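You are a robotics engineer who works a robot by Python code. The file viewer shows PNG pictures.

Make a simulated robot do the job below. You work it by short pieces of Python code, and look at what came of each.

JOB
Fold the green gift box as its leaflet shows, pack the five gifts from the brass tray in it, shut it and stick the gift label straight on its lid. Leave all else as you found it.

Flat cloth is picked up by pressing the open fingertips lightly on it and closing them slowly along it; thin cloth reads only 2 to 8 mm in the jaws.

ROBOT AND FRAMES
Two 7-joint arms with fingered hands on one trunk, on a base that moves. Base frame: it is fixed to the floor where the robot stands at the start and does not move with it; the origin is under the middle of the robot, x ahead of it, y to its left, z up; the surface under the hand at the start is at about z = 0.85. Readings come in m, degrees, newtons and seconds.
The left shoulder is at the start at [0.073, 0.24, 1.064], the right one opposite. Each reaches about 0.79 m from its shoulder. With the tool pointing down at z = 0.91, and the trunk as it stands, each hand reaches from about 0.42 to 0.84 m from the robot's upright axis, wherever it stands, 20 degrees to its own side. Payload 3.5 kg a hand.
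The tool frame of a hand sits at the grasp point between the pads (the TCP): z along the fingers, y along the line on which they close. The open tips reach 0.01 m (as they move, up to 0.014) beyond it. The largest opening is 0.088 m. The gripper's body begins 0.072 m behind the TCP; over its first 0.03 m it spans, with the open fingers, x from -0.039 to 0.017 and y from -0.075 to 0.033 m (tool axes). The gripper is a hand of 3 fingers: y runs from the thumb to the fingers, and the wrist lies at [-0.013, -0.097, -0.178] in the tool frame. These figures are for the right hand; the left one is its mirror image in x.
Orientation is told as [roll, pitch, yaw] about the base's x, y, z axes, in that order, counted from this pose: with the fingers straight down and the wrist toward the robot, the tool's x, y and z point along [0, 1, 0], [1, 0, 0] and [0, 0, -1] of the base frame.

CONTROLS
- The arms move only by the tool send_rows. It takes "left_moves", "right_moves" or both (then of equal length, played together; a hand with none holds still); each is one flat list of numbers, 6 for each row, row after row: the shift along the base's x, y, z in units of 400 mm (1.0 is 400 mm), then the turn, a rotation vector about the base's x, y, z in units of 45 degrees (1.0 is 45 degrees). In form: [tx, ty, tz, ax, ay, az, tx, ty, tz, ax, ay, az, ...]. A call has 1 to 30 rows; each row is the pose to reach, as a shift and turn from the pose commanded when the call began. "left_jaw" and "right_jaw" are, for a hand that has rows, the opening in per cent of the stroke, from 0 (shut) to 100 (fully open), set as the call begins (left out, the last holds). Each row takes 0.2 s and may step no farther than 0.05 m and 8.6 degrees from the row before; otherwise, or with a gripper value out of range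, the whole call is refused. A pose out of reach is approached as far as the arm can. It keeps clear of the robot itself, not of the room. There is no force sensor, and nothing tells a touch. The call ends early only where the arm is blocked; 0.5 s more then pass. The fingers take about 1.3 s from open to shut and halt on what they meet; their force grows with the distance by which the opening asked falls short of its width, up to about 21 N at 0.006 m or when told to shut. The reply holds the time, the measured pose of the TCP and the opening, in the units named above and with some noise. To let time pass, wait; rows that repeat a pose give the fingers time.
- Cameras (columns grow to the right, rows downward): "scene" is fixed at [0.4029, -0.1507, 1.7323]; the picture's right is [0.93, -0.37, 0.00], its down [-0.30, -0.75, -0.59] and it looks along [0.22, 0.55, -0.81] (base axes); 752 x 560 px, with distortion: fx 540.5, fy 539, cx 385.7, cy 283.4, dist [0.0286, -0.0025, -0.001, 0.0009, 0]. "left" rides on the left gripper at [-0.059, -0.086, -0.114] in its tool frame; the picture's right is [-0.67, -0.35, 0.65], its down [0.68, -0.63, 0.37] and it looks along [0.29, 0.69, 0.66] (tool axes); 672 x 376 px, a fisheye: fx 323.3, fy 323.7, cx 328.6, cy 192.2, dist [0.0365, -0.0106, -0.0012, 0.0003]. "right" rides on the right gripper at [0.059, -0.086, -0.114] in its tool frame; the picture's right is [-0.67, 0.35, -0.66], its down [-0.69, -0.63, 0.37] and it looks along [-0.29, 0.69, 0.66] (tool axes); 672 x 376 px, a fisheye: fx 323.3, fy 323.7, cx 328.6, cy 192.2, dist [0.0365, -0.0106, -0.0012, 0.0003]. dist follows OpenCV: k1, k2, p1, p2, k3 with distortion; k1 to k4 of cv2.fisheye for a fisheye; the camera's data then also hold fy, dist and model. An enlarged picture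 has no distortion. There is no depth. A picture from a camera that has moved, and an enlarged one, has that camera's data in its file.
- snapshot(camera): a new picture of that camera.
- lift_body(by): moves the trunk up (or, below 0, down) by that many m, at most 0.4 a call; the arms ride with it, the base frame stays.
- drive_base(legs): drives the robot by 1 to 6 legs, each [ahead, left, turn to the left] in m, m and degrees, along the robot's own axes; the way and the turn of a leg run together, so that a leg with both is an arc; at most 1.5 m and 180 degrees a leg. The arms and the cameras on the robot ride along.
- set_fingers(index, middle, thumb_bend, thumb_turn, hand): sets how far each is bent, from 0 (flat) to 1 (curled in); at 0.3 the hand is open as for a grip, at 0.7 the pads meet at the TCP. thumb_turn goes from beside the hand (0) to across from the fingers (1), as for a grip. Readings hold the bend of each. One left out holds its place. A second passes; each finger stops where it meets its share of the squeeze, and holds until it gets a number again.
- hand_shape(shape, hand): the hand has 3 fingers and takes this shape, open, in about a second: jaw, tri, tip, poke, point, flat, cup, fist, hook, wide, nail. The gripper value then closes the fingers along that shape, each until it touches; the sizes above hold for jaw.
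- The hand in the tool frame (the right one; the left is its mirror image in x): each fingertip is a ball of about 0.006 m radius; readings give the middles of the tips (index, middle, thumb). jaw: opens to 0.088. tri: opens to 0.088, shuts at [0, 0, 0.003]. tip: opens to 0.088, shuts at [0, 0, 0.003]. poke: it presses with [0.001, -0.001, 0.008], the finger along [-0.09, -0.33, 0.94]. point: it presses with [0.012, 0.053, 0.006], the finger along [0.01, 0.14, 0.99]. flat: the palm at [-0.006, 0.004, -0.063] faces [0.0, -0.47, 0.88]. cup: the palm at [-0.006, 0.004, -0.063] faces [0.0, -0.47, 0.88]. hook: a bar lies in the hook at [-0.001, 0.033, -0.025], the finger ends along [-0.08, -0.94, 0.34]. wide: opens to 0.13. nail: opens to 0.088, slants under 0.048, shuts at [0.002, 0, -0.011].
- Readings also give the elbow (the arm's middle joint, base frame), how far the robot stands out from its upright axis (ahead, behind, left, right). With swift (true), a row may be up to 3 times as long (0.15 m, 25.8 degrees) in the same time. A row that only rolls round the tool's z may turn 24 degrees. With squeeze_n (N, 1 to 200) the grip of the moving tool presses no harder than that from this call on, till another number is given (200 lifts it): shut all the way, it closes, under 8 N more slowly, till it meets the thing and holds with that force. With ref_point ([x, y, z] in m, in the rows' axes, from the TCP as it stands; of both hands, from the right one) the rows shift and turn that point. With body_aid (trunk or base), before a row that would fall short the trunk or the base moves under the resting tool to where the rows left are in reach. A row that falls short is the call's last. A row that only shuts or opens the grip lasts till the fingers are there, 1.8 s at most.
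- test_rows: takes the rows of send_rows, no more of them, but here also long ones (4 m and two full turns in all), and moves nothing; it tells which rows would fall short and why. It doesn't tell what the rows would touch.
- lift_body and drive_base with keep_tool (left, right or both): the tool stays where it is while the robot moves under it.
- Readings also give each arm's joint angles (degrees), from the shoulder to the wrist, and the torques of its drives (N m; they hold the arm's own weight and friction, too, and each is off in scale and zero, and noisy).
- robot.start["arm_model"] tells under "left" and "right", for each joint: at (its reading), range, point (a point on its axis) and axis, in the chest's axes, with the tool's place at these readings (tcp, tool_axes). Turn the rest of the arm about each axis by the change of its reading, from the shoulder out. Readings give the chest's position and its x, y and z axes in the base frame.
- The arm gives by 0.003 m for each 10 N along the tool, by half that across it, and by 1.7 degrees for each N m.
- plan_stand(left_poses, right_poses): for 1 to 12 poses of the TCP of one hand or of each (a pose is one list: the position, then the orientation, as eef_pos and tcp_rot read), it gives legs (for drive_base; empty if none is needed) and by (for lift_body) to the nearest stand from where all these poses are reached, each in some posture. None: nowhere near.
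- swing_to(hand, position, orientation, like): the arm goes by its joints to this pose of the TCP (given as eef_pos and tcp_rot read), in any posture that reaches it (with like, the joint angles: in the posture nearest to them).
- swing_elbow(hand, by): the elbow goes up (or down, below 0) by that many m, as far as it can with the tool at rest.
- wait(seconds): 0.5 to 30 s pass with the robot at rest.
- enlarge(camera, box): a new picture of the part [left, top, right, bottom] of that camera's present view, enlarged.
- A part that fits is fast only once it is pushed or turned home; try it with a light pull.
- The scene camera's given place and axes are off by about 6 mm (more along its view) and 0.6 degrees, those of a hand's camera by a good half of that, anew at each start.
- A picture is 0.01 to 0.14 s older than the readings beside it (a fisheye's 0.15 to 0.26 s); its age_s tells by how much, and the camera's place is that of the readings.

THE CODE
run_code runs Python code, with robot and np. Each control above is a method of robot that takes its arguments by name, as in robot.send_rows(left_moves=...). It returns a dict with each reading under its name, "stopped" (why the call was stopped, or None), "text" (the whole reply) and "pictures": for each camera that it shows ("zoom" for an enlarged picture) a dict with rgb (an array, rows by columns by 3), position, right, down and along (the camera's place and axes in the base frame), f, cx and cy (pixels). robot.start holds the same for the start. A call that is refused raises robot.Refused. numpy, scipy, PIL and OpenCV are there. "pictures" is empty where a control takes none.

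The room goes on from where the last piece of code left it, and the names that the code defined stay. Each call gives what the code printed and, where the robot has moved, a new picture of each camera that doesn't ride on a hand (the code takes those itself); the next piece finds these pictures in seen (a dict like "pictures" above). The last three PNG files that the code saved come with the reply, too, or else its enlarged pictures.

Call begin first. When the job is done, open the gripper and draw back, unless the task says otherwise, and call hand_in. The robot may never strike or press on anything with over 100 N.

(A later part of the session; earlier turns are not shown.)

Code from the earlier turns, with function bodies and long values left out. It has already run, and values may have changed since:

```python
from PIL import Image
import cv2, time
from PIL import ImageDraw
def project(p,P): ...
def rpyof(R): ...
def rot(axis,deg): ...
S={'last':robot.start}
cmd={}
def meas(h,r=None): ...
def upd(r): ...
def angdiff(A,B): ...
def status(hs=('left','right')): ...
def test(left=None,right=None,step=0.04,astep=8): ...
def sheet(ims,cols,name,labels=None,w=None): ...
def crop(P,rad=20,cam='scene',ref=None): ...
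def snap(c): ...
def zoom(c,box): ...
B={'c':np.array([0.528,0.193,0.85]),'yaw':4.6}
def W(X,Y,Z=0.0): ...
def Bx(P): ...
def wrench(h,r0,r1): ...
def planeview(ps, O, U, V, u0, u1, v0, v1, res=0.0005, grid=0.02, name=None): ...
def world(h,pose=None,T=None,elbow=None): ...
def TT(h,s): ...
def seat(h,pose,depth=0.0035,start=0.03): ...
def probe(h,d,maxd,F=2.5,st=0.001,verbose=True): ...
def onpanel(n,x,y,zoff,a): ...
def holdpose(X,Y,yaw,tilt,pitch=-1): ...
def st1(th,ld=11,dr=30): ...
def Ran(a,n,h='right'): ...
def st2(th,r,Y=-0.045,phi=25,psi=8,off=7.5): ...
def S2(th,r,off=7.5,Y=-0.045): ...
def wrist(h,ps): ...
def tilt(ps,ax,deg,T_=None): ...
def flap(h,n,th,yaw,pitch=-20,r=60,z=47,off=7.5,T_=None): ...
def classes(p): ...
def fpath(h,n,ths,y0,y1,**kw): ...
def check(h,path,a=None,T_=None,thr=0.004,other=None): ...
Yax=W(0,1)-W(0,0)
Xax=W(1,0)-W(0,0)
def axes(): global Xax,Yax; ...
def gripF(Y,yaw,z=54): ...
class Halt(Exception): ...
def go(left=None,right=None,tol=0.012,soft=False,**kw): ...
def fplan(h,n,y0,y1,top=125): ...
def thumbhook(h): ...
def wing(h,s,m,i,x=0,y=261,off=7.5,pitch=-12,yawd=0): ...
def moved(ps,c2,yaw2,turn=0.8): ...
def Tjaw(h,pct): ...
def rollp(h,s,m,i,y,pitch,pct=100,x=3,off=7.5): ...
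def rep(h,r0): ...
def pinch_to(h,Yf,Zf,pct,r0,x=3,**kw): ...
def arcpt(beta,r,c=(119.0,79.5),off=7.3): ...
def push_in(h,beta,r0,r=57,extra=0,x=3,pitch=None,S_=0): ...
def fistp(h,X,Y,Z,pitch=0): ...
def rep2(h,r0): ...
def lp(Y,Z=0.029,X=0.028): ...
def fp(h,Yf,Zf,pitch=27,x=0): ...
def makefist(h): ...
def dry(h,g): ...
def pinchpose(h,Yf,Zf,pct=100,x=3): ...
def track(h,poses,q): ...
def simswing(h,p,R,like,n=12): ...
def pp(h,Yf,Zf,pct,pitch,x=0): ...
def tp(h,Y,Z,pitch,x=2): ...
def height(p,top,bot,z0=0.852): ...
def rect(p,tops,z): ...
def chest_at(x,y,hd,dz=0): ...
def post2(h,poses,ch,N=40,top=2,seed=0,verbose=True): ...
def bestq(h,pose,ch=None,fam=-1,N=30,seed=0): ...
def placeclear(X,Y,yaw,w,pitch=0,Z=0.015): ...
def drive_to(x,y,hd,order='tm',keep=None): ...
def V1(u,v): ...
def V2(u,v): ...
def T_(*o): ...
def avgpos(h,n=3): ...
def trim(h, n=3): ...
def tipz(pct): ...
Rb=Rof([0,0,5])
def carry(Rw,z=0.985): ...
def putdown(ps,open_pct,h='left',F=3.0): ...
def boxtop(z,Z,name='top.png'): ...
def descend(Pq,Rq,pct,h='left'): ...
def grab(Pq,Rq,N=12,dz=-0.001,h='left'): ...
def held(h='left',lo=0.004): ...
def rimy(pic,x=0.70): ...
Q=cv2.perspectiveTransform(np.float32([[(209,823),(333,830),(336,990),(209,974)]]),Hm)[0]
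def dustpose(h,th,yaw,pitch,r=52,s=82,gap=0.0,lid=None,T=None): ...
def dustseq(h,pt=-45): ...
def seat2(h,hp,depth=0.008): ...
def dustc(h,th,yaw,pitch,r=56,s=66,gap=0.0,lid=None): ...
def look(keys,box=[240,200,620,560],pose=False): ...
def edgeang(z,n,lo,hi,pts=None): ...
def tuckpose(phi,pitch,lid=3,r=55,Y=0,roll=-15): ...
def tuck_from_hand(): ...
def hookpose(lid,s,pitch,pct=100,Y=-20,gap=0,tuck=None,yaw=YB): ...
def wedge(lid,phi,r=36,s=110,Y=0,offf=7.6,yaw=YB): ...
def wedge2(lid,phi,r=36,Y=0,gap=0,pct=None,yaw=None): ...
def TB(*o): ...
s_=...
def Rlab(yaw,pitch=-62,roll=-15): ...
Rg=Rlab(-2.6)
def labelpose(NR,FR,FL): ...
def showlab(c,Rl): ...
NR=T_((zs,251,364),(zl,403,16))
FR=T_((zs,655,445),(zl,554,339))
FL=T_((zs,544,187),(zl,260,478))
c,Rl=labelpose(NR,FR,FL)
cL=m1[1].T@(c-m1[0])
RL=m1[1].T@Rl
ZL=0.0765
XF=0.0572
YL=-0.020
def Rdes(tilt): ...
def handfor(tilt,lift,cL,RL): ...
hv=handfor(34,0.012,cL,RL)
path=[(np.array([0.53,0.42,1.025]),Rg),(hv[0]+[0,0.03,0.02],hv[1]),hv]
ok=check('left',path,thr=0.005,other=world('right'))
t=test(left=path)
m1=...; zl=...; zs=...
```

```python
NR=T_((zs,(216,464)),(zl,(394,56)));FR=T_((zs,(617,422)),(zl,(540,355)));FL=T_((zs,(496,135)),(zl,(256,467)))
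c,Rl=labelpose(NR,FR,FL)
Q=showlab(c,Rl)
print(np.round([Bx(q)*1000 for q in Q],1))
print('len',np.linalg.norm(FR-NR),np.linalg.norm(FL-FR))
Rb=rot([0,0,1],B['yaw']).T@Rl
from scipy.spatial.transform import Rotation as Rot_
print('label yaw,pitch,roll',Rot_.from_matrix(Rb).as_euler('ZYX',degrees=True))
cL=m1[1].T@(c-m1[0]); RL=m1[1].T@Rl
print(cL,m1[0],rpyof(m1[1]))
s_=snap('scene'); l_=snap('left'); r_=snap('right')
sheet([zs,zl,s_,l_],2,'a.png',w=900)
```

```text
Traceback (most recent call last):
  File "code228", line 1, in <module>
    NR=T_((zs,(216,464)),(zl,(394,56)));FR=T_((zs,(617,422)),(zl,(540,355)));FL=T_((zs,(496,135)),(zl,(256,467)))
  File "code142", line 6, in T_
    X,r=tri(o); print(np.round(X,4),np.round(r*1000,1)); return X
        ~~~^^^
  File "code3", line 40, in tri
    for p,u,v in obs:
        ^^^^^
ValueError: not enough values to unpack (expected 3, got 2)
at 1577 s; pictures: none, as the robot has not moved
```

```python
NR=T_((zs,216,464),(zl,394,56));FR=T_((zs,617,422),(zl,540,355));FL=T_((zs,496,135),(zl,256,467))
c,Rl=labelpose(NR,FR,FL)
Q=showlab(c,Rl)
print(np.round([Bx(q)*1000 for q in Q],1))
print('len',np.linalg.norm(FR-NR),np.linalg.norm(FL-FR))
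Rb=rot([0,0,1],B['yaw']).T@Rl
from scipy.spatial.transform import Rotation as Rot_
print('label yaw,pitch,roll',Rot_.from_matrix(Rb).as_euler('ZYX',degrees=True))
cL=m1[1].T@(c-m1[0]); RL=m1[1].T@Rl
print(cL,m1[0],rpyof(m1[1]))
s_=snap('scene'); l_=snap('left'); r_=snap('right')
sheet([zs,zl,s_,l_],2,'a.png',w=900)
```

```text
[0.4734 0.1509 0.9983] [0. 0.]
[0.568  0.1525 0.9339] [0.2 0.2]
[0.5695 0.2283 0.9379] [0.5 0.5]
[[-39.3 -56.9 148.3]
 [ 55.3 -57.   83.9]
 [ 58.1  18.8  87.9]
 [-36.5  18.9 152.2]]
len 0.11447061708276567 0.07594607323806077
label yaw,pitch,roll [-0.046  34.2364  3.6072]
[ 0.0146 -0.0071  0.0485] [0.4789 0.1894 0.9965] [-27.8 -63.7  13.4]
at 1577 s; pictures: a.png
```

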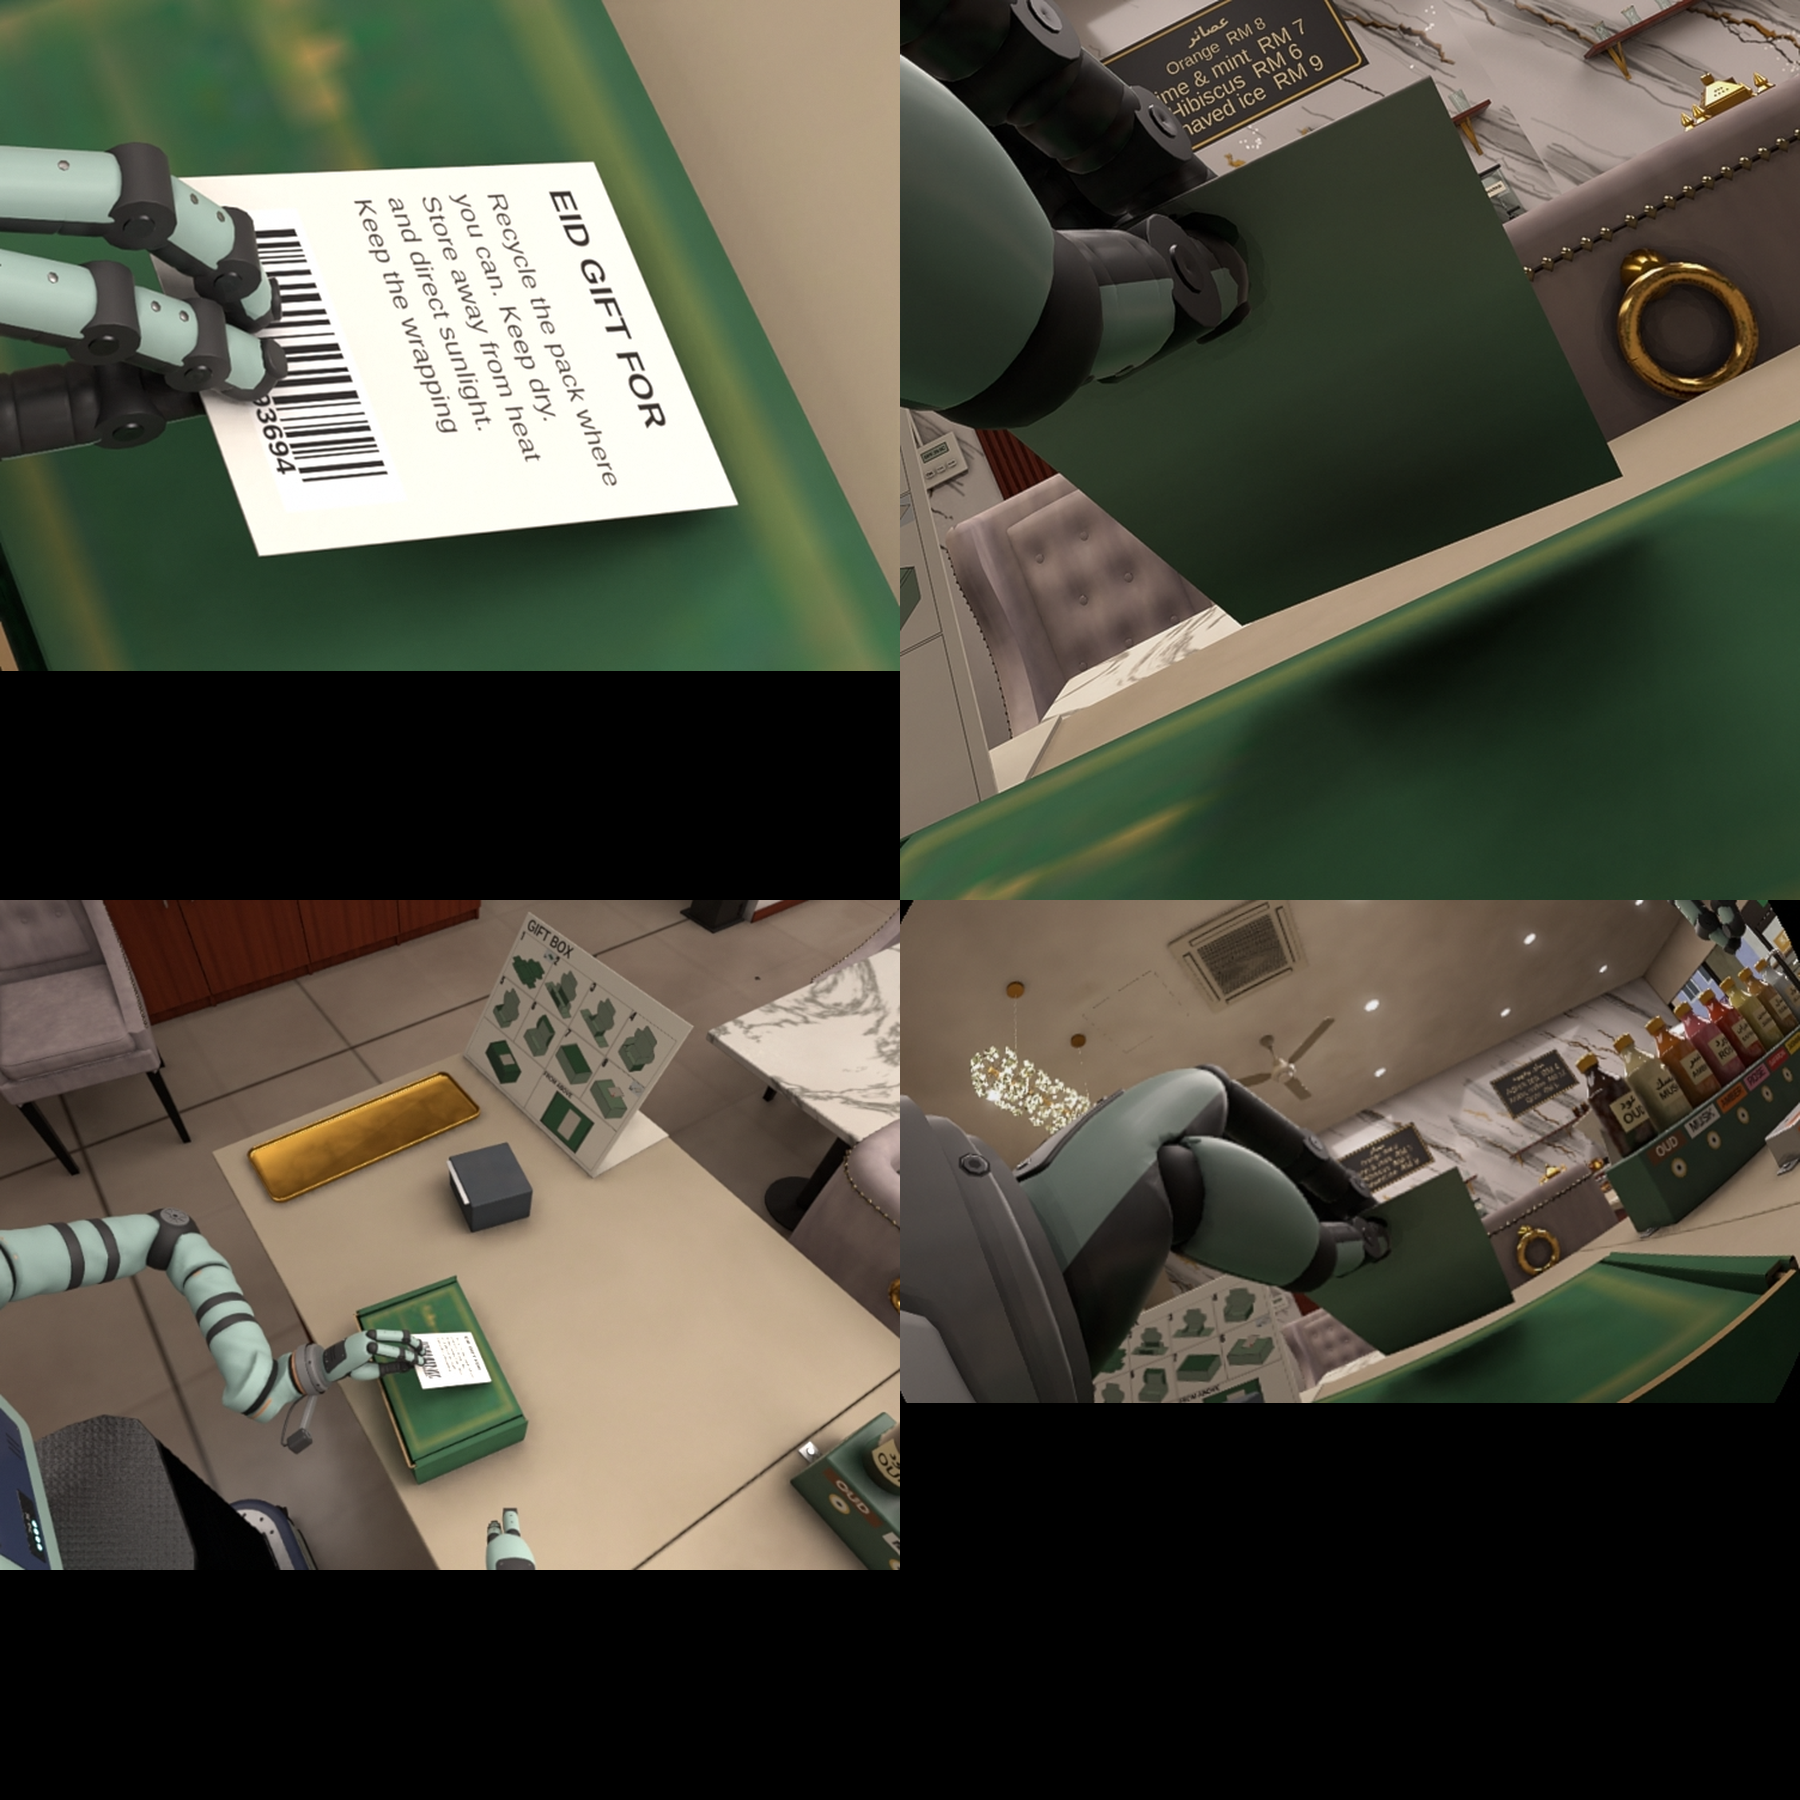

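```python
z1=zoom('scene',[430,130,520,220]); z2=zoom('scene',[385,100,455,170]); z3=zoom('scene',[380,0,590,240])
sheet([z1,z2,z3],2,'a.png',w=900)
```

```text
at 1577 s; pictures: a.png
```

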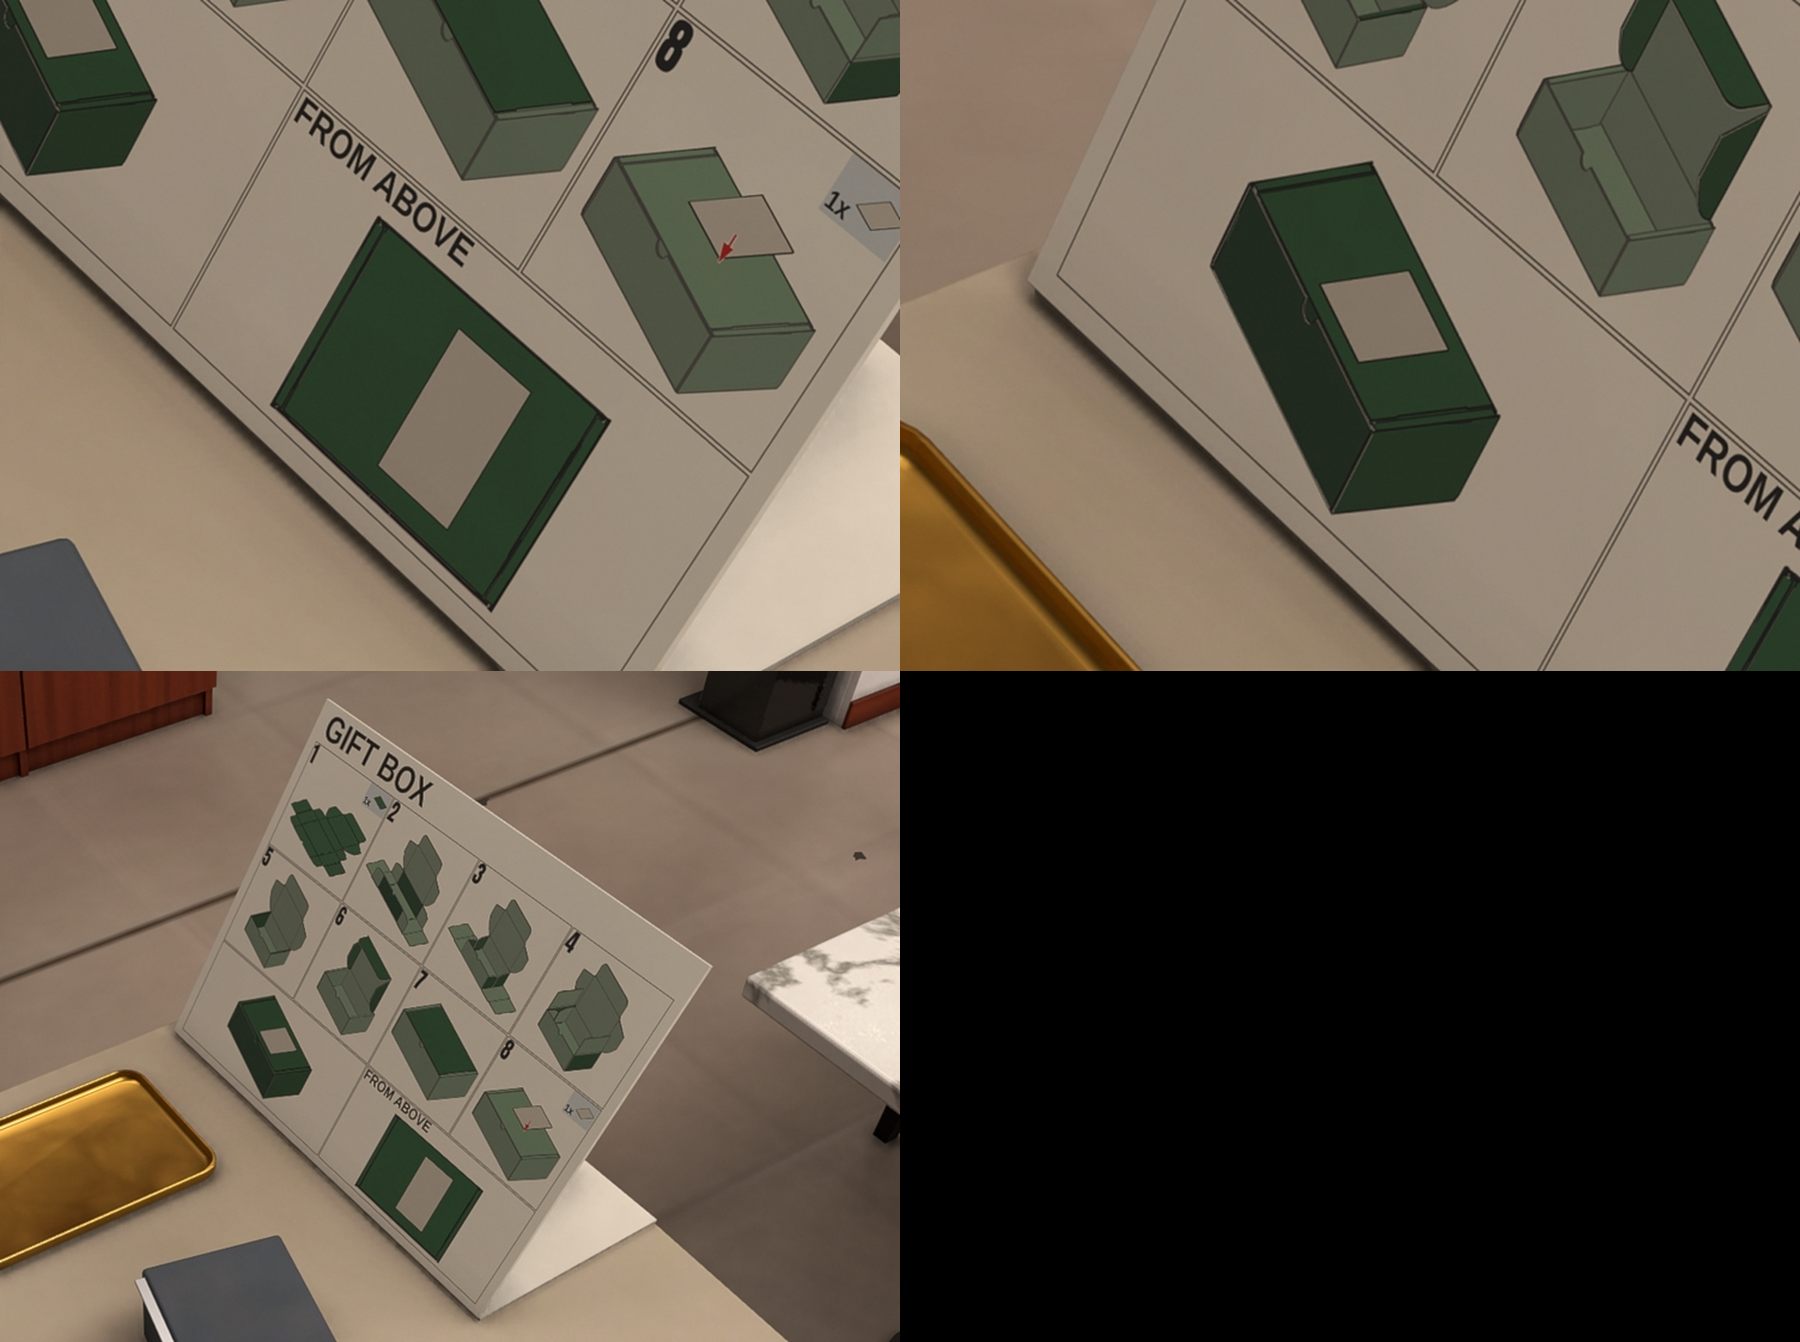

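```python
print(trim('left'))
P=handfor(33,0.003,cL,RL); print(np.round(P[0],4),rpyof(P[1]), np.round(Bx(P[0])*1000,1))
print(check('left',[P],other=world('right')))
print(test(left=[P]) if True else '')
```

```text
[-1.1  1.  -2.8]
[0.4781 0.1884 0.9881] [-35.141  -64.019   22.0356] [-33.9 -19.5 138.1]
check clear
True
every row is in reach
left fingertips at the last pose, as now bent (base frame): [[0.482, 0.184, 0.992], [0.485, 0.197, 0.992], [0.479, 0.187, 0.984]]
at 1578 s; pictures: scene
```

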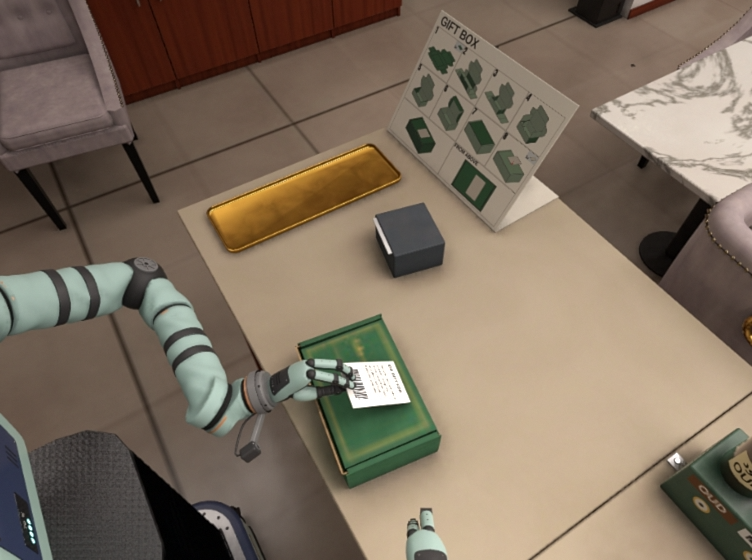

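```python
go(left=[P],step=0.005,astep=2)
m1=meas('left')
zs=crop(W(0.01,-0.02,0.11),rad=42); 
l_=snap('left'); print(zl.get('f'),zl['rgb'].shape)
uv=project(l_,m1[0]+m1[1]@cL); print(uv)
zl=zoom('left',[int(uv[0]-90),int(uv[1]-90),int(uv[0]+90),int(uv[1]+90)])
def drawlab(z,c,Rl,col=(255,0,0)):
    im=Image.fromarray(z['rgb']); d=ImageDraw.Draw(im)
    for q in showlab(c,Rl):
        u,v=project(z,q); d.line([u-6,v,u+6,v],fill=col); d.line([u,v-6,u,v+6],fill=col)
    return im
c=m1[0]+m1[1]@cL; Rl=m1[1]@RL
for z in (zs,zl): print(z['rgb'].shape,np.round(project(z,showlab(c,Rl))))
drawlab(zs,c,Rl).save('a.png'); drawlab(zl,c,Rl).save('b.png')
```

```text
left pos [0.4796 0.1869 0.9895] rpy [-34.6 -64.3  21.9] err mm [ 1.5 -1.5  1.4] deg 0.5 w 0.0 q [ 55  26 -71 109 102  85 -98] el [0.2  0.51 0.97]
867.4 (672, 672, 3)
[385.9722 288.141 ]
Traceback (most recent call last):
  File "code232", line 6, in <module>
    zl=zoom('left',[int(uv[0]-90),int(uv[1]-90),int(uv[0]+90),int(uv[1]+90)])
  File "code13", line 6, in zoom
    p=corrected(robot.enlarge(camera=c,box=[int(b) for b in box])['pictures']['zoom'],CORR[c]); p['cam']=c; return p
                ~~~~~~~~~~~~~^^^^^^^^^^^^^^^^^^^^^^^^^^^^^^^^^^^^
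Refused: 378 is not a number from 0 to 376
at 1579 s; pictures: scene, 1735_zoom.png
```

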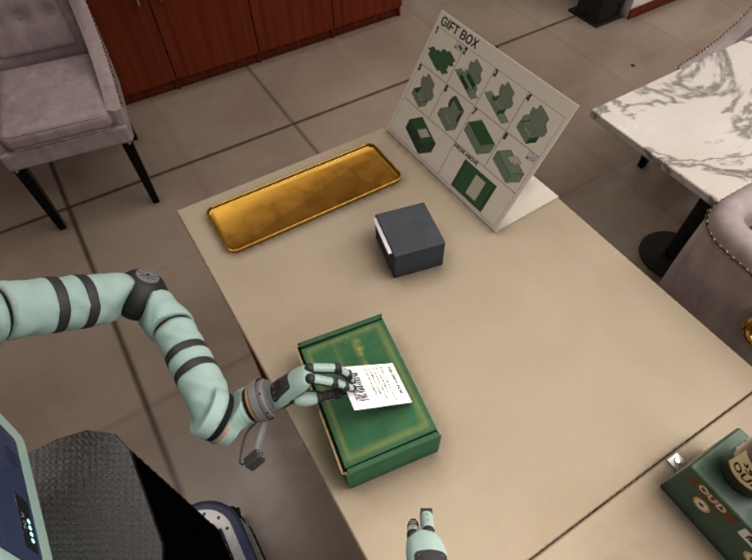

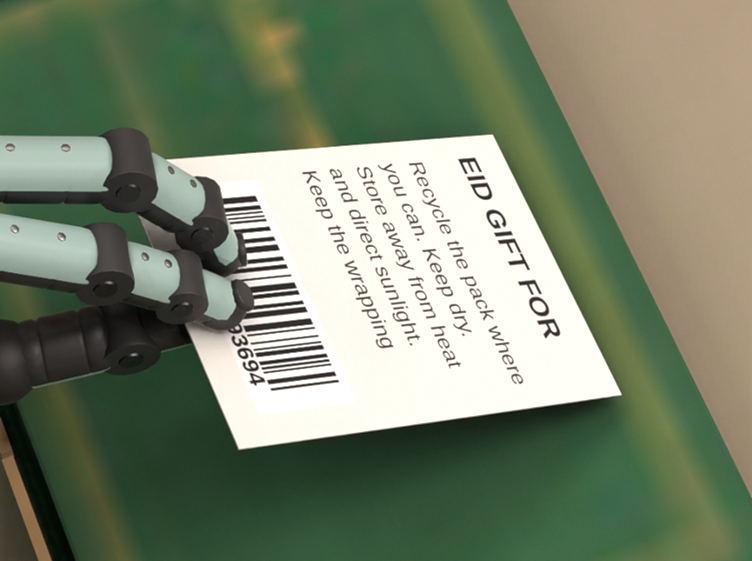

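```python
def zooml():
    l_=snap('left'); m=meas('left'); uv=project(l_,m[0]+m[1]@cL)
    t=int(min(uv[1]-100,376-190)); return zoom('left',[int(uv[0]-95),t,int(uv[0]+95),t+190])
zl=zooml()
def drawlab(z,c,Rl,col=(255,0,0)):
    im=Image.fromarray(z['rgb']); d=ImageDraw.Draw(im)
    for q in showlab(c,Rl):
        u,v=project(z,q); d.line([u-6,v,u+6,v],fill=col); d.line([u,v-6,u,v+6],fill=col)
    return im
c=m1[0]+m1[1]@cL; Rl=m1[1]@RL
for z in (zs,zl): print(z['rgb'].shape,np.round(project(z,showlab(c,Rl))))
drawlab(zs,c,Rl).save('a.png'); drawlab(zl,c,Rl).save('b.png')
```

```text
(561, 752, 3) [[246. 452.]
 [629. 402.]
 [502. 140.]
 [126. 165.]]
(672, 672, 3) [[402.  32.]
 [560. 363.]
 [247. 487.]
 [-38. 246.]]
at 1579 s; pictures: a.png, b.png
```

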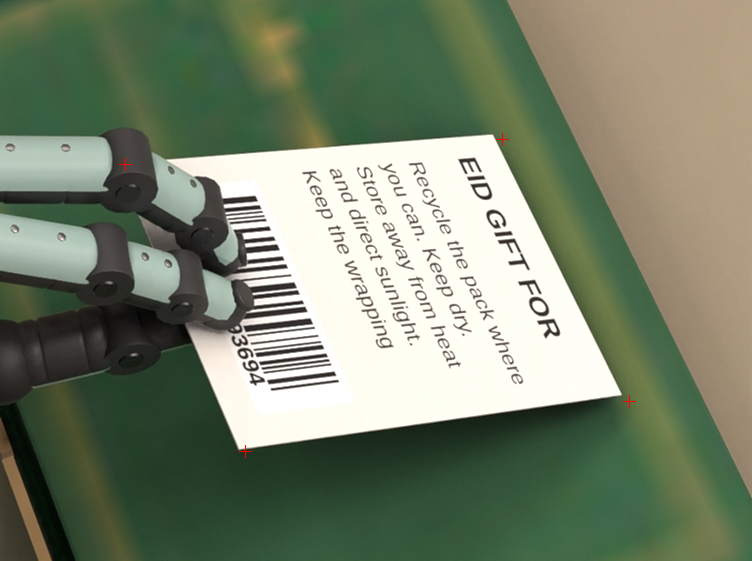

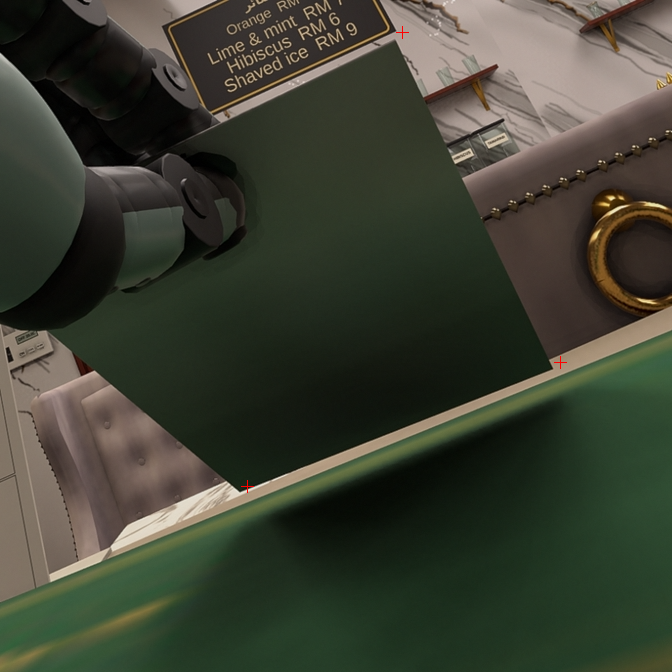

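```python
def labm(a,b,c_):
    global cL,RL,c,Rl
    NR=T_((zs,*a[0]),(zl,*a[1]));FR=T_((zs,*b[0]),(zl,*b[1]));FL=T_((zs,*c_[0]),(zl,*c_[1]))
    c,Rl=labelpose(NR,FR,FL); Q=showlab(c,Rl)
    print(np.round([Bx(q)*1000 for q in Q],1)); print('len',np.linalg.norm(FR-NR),np.linalg.norm(FL-FR))
    print('label yaw,pitch,roll',Rot_.from_matrix(rot([0,0,1],B['yaw']).T@Rl).as_euler('ZYX',degrees=True))
    cL=m1[1].T@(c-m1[0]); RL=m1[1].T@Rl; print('cL',cL)
labm(((239,449),(395,41)),((621,395),(553,369)),((493,134.5),(240,492)))
z=zoom('scene',[270,305,470,495])
planeview(z,W(0,0,0.0765),Xax,Yax,-0.10,0.10,-0.14,0.14,res=0.00025,name='a.png')
print(B, Xax)
```

```text
[0.4747 0.1498 0.9921] [0. 0.]
[0.5706 0.1531 0.9307] [0.2 0.2]
[0.5685 0.2288 0.9313] [0.3 0.3]
[[-38.2 -58.1 142.3]
 [ 58.1 -56.5  80.6]
 [ 57.2  19.5  81.2]
 [-39.1  17.8 142.9]]
len 0.11400220402343547 0.07578555396904794
label yaw,pitch,roll [ 0.9592 32.6231  0.5494]
cL [ 0.0162 -0.0077  0.047 ]
{'c': array([0.5117, 0.2085, 0.85  ]), 'yaw': np.float64(1.0)} [0.9998 0.0175 0.    ]
at 1579 s; pictures: a.png
```

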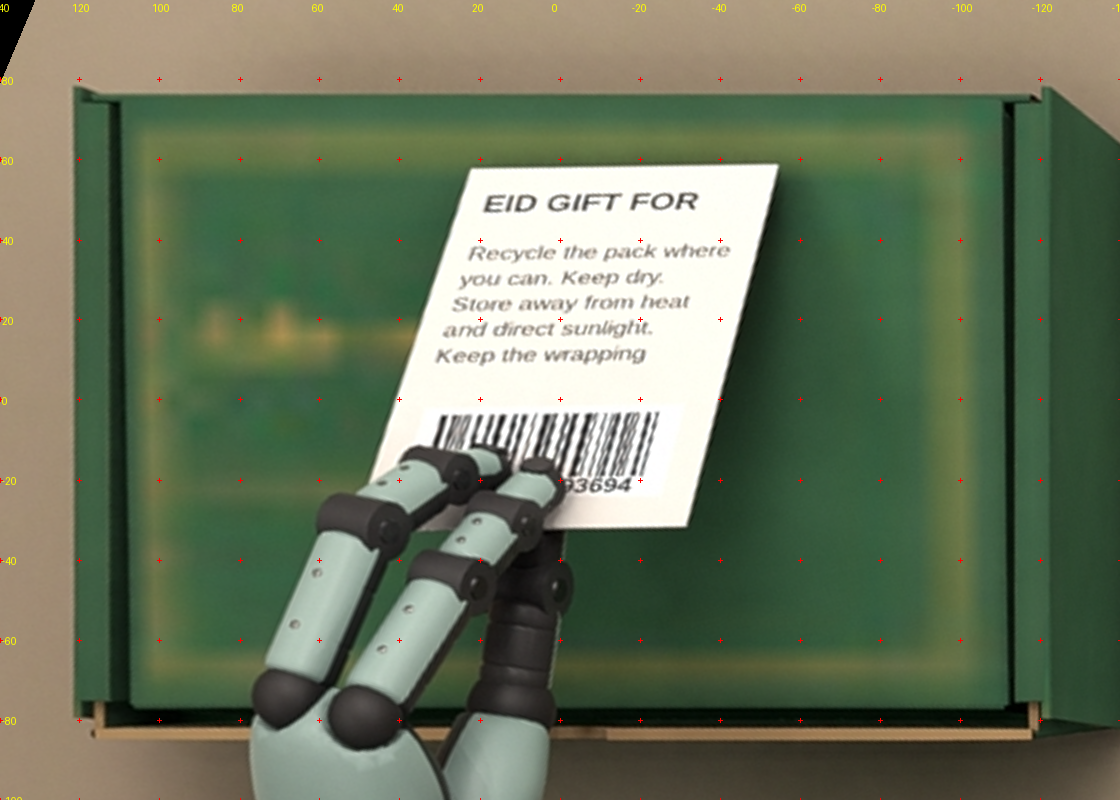

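```python
YL=-0.0205; XF=0.0567
def Rdes(tilt): return rot([0,0,1],B['yaw']-0.2)@rot([0,1,0],tilt)
# cmd offset: command = desired + (cmd - measured)
m=meas('left'); dR=cmd['left'][1]@m[1].T; dp=cmd['left'][0]-m[0]; print(dp*1000,angdiff(cmd['left'][1],m[1]))
def hf(t,l):
    P=handfor(t,l,cL,RL); return (P[0]+dp,dR@P[1])
r0=S['last']
go(left=[hf(32.6,0.002),hf(32.6,-0.001)],step=0.003,astep=2)
print(wrench('left',r0,S['last']))
m1=meas('left'); zs=crop(W(0.01,-0.02,0.11),rad=42); zl=zooml()
c=m1[0]+m1[1]@cL; Rl=m1[1]@RL
for z in (zs,zl): print(z['rgb'].shape,np.round(project(z,showlab(c,Rl))))
drawlab(zs,c,Rl).save('a.png'); drawlab(zl,c,Rl).save('b.png')
```

```text
[-1.4884  1.4791 -1.3783] 0.5078843222417065
left pos [0.4774 0.1887 0.9848] rpy [-35.1 -63.9  21.3] err mm [0.3 0.5 2.1] deg 0.5 w 0.0 q [ 54  27 -72 109 102  84 -96] el [0.19 0.51 0.96]
[ 0.0287  0.3587 -0.035 ]
(561, 752, 3) [[224. 454.]
 [610. 410.]
 [487. 148.]
 [110. 168.]]
(672, 672, 3) [[403.  43.]
 [565. 374.]
 [250. 498.]
 [-42. 257.]]
at 1580 s; pictures: scene, a.png, b.png
```

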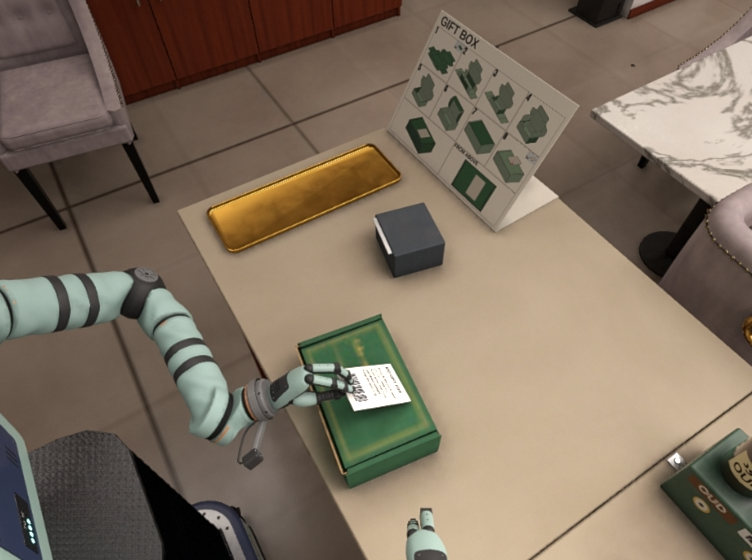

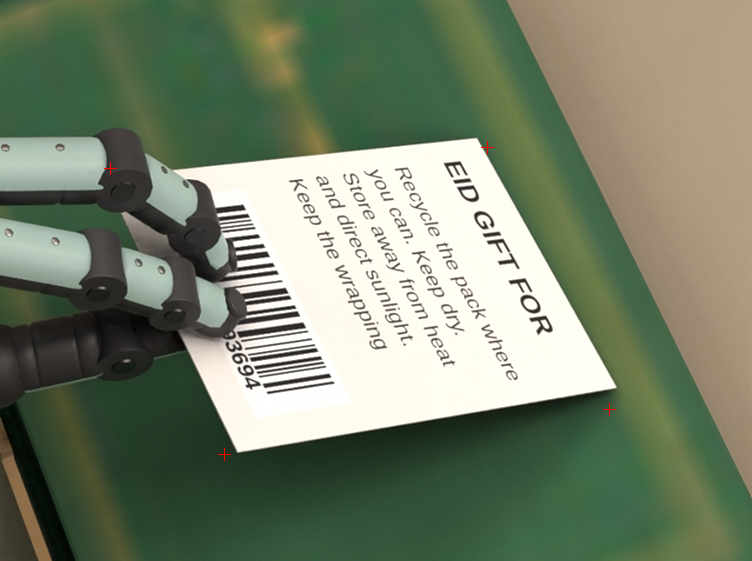

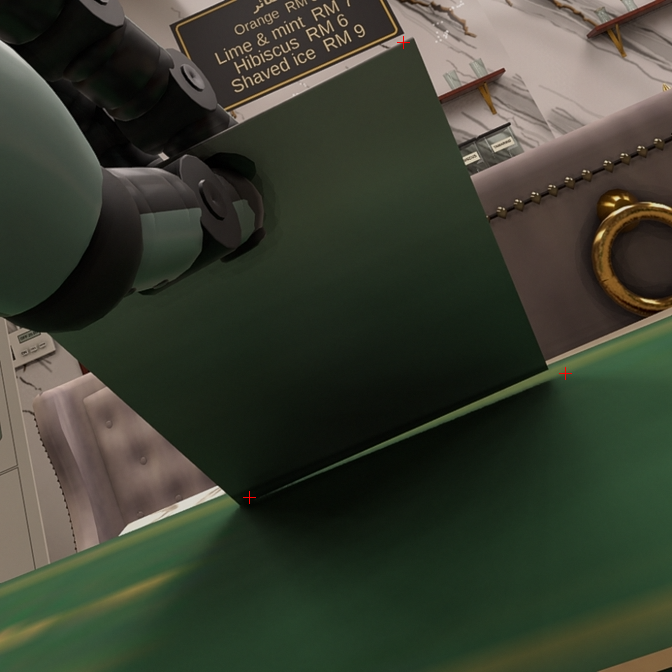

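```python
labm(((238,452),(413,38)),((617,388),(548,369)),((476,138),(241,505)))
z=zoom('scene',[270,305,470,495])
planeview(z,W(0,0,0.0765),Xax,Yax,-0.10,0.10,-0.14,0.14,res=0.00025,name='a.png')
print(S['last']['left_fingertips'],S['last']['left_bend'])
```

```text
[0.4746 0.1503 0.9885] [0.3 0.3]
[0.5711 0.156  0.9275] [0.5 0.5]
[0.5654 0.2316 0.9256] [0.8 0.8]
[[-38.2 -57.5 138.6]
 [ 58.4 -53.6  77.5]
 [ 54.1  22.3  75.5]
 [-42.5  18.3 136.6]]
len 0.11434477255320824 0.07589161525991976
label yaw,pitch,roll [ 2.3407 32.2754 -1.7285]
cL [ 0.017  -0.0071  0.0474]
[[-0.0062, 0.0024, 0.0023], [0.0093, 0.0044, 0.0032], [0.0001, -0.0055, 0.0025]] [0.71, 0.7, 0.71, 1.0]
at 1580 s; pictures: a.png
```

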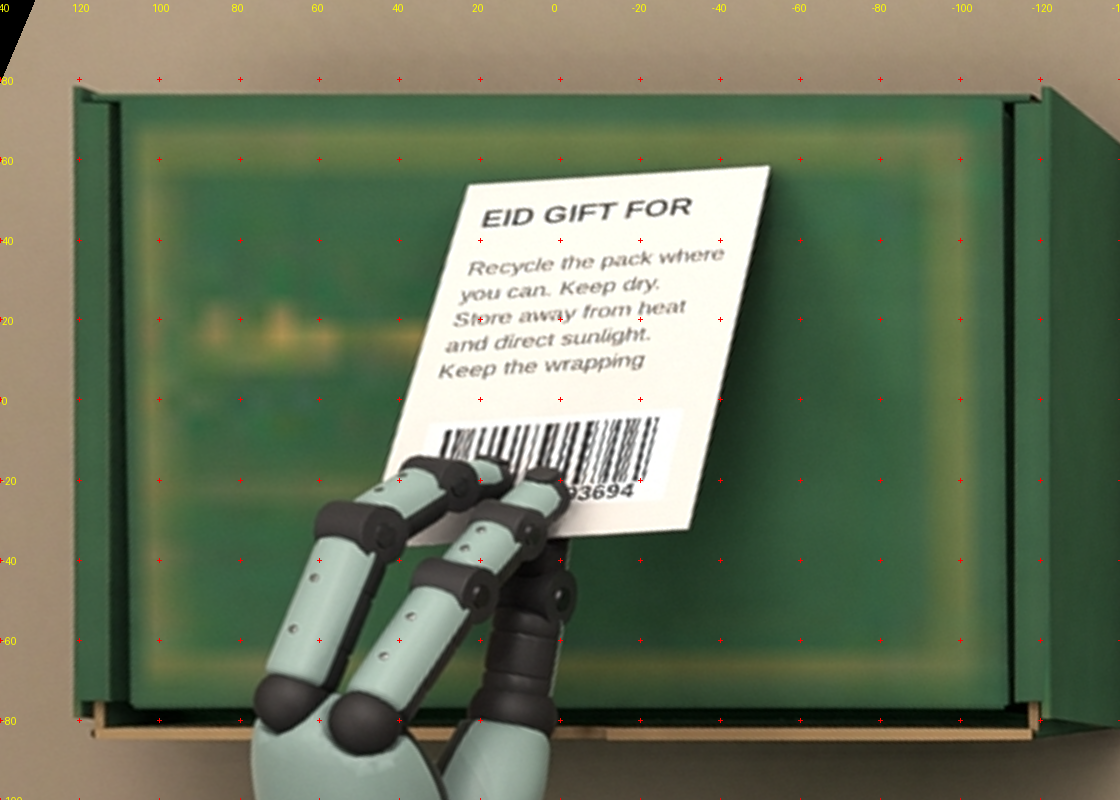

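```python
m=meas('left'); dR=cmd['left'][1]@m[1].T; dp=cmd['left'][0]-m[0]; print(dp*1000,angdiff(cmd['left'][1],m[1]))
P=hf(31,0.0015); print(np.round(Bx(P[0])*1000,1),rpyof(P[1]))
go(left=[P],step=0.002,astep=1)
def view():
    global m1,zs,zl,c,Rl
    m1=meas('left'); zs=crop(W(0.005,-0.02,0.10),rad=42); zl=zooml()
    c=m1[0]+m1[1]@cL; Rl=m1[1]@RL
    for z in (zs,zl): print(z['rgb'].shape,np.round(project(z,showlab(c,Rl))).tolist())
    Image.fromarray(zs['rgb']).save('a.png'); Image.fromarray(zl['rgb']).save('b.png')
view()
```

```text
[-0.2983 -0.4727 -2.1155] 0.49148929405158814
[-35.9 -20.5 132.1] [-33.7563 -65.5627  16.4819]
left pos [0.4776 0.189  0.9847] rpy [-32.9 -65.5  15.9] err mm [1.4 1.6 2.6] deg 0.4 w 0.0 q [ 56  29 -73 109 103  80 -92] el [0.2  0.52 0.98]
(561, 752, 3) [[249.0, 431.0], [642.0, 377.0], [518.0, 116.0], [134.0, 145.0]]
(672, 672, 3) [[415.0, 44.0], [551.0, 374.0], [241.0, 510.0], [-35.0, 269.0]]
at 1581 s; pictures: scene, a.png, b.png
```

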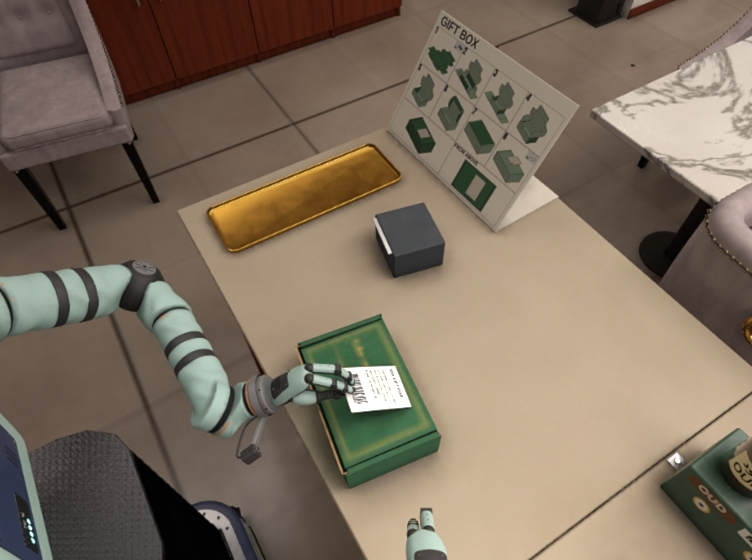

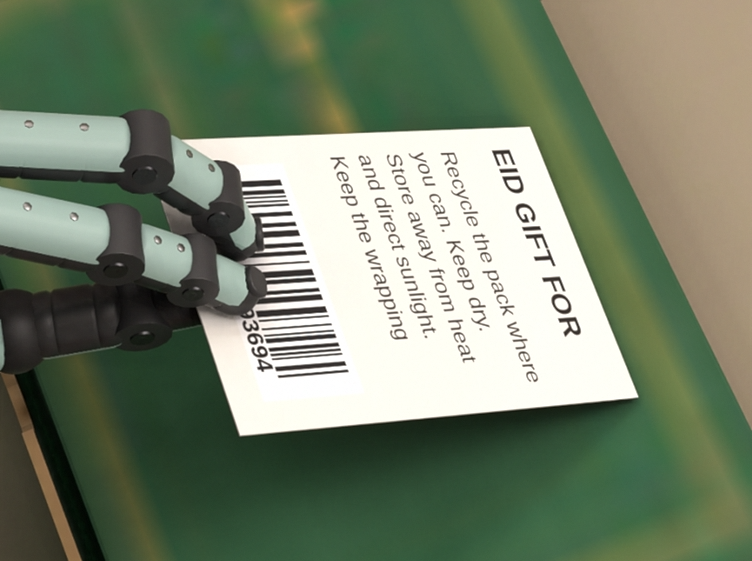

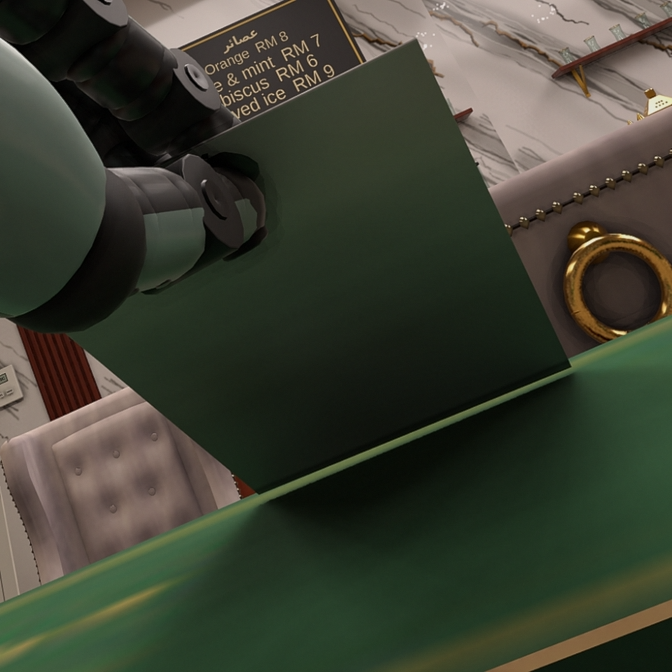

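```python
labm(((240,435),(417,39)),((638,398),(570,367)),((529,127),(258,494)))
def pv(name='a.png',Z=0.0765):
    z=zoom('scene',[270,305,470,495])
    return planeview(z,W(0,0,Z),Xax,Yax,-0.10,0.10,-0.14,0.14,res=0.00025,name=name)
pv()
print(S['last']['left_fingertips'],S['last']['left_bend'])
```

```text
[0.4702 0.1504 0.9876] [0. 0.]
[0.5675 0.1477 0.9285] [0.3 0.3]
[0.5705 0.2233 0.9299] [0. 0.]
[[-42.8 -57.5 137.8]
 [ 54.9 -61.9  78.4]
 [ 59.2  14.   79.8]
 [-38.5  18.4 139.2]]
len 0.11390378516152953 0.07566602317067365
label yaw,pitch,roll [-2.5756 31.2751  1.2574]
cL [ 0.0143 -0.0068  0.0474]
[[-0.0062, 0.0024, 0.0023], [0.0091, 0.0058, 0.0029], [0.0011, -0.0042, 0.0018]] [0.7, 0.7, 0.71, 1.0]
at 1581 s; pictures: a.png
```

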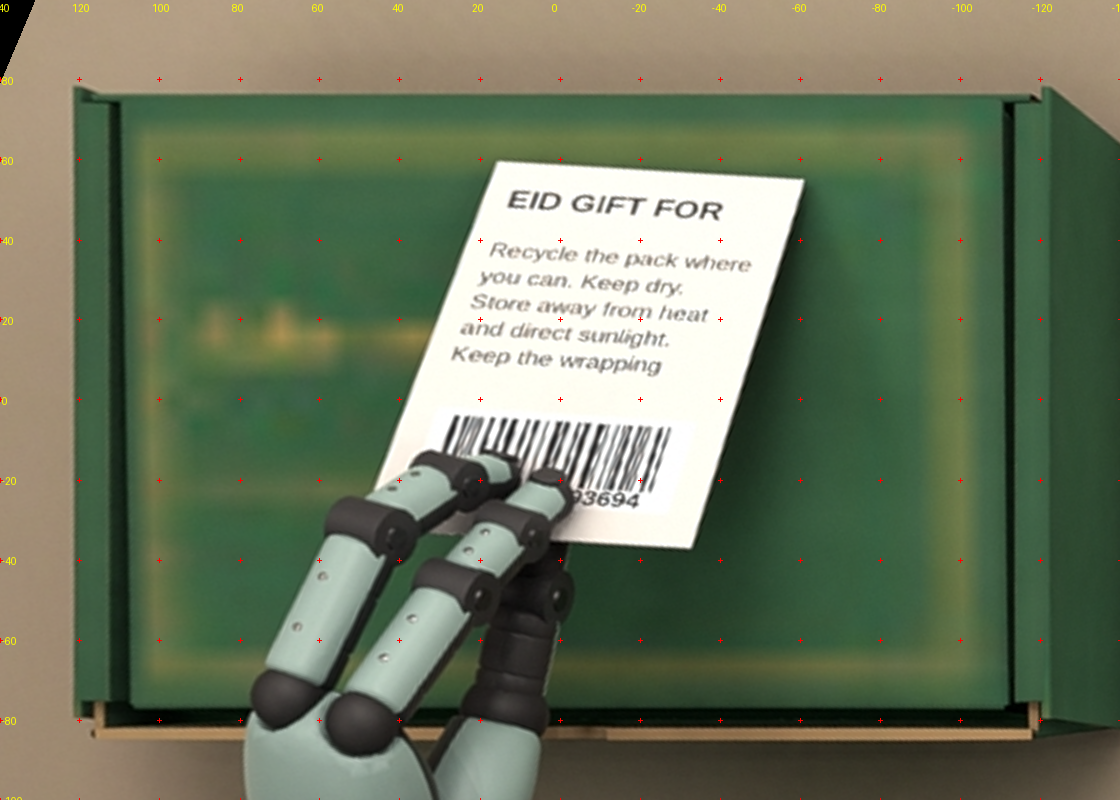

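```python
def faredge(Z=0.0765):
    z=zoom('scene',[320,345,440,435])
    res=0.0002; im=np.array(planeview(z,W(0,0,Z),Xax,Yax,-0.07,0.075,-0.08,0.05,res=res,grid=0)).astype(float)
    w=(im.min(2)>200)
    n,lab,st,_=cv2.connectedComponentsWithStats(w.astype(np.uint8)); k=1+np.argmax(st[1:,4]); w=lab==k
    ys,xs=np.nonzero(w); X=0.075-ys*res; Y=0.05-xs*res
    FRi=np.argmax(X-Y); FLi=np.argmax(X+Y*0.5); NRi=np.argmax(-X-Y)
    a=np.array([X[FRi],Y[FRi]]); b=np.array([X[FLi],Y[FLi]]); n_=np.array([X[NRi],Y[NRi]])
    cols=np.arange(int((0.05-b[1]+0.005)/res),int((0.05-a[1]-0.005)/res)); top=np.array([np.argmax(w[:,j]) for j in cols])
    p=np.polyfit(0.05-cols*res,0.075-top*res,1)
    return dict(yaw=round(-np.degrees(np.arctan(p[0])),2),FR=np.round(a*1000,1).tolist(),FL=np.round(b*1000,1).tolist(),NR=np.round(n_*1000,1).tolist())
print(faredge())
for i in range(4):
    r=upd(robot.wait(seconds=0.5)); print(faredge(),r['left_fingertips'])
```

```text
{'yaw': np.float64(-3.45), 'FR': [55.0, -60.6], 'FL': [59.6, 15.4], 'NR': [-36.2, -32.6]}
{'yaw': np.float64(-3.48), 'FR': [55.0, -60.8], 'FL': [59.6, 15.2], 'NR': [-36.4, -32.6]} [[-0.0062, 0.0024, 0.0023], [0.0091, 0.0058, 0.0029], [0.0011, -0.0042, 0.0018]]
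{'yaw': np.float64(-3.49), 'FR': [55.0, -60.8], 'FL': [59.6, 15.0], 'NR': [-36.6, -32.6]} [[-0.0062, 0.0024, 0.0023], [0.0091, 0.0058, 0.0029], [0.0011, -0.0042, 0.0018]]
{'yaw': np.float64(-3.05), 'FR': [54.6, -61.6], 'FL': [58.6, 13.8], 'NR': [-36.4, -32.2]} [[-0.0062, 0.0024, 0.0023], [0.009, 0.0056, 0.005], [-0.0001, -0.0054, 0.0015]]
{'yaw': np.float64(-3.06), 'FR': [54.6, -61.6], 'FL': [58.6, 13.8], 'NR': [-36.4, -32.2]} [[-0.0062, 0.0024, 0.0023], [0.009, 0.0056, 0.005], [-0.0001, -0.0054, 0.0015]]
at 1583 s; pictures: scene, 1757_zoom.png, 1759_zoom.png, 1761_zoom.png
```

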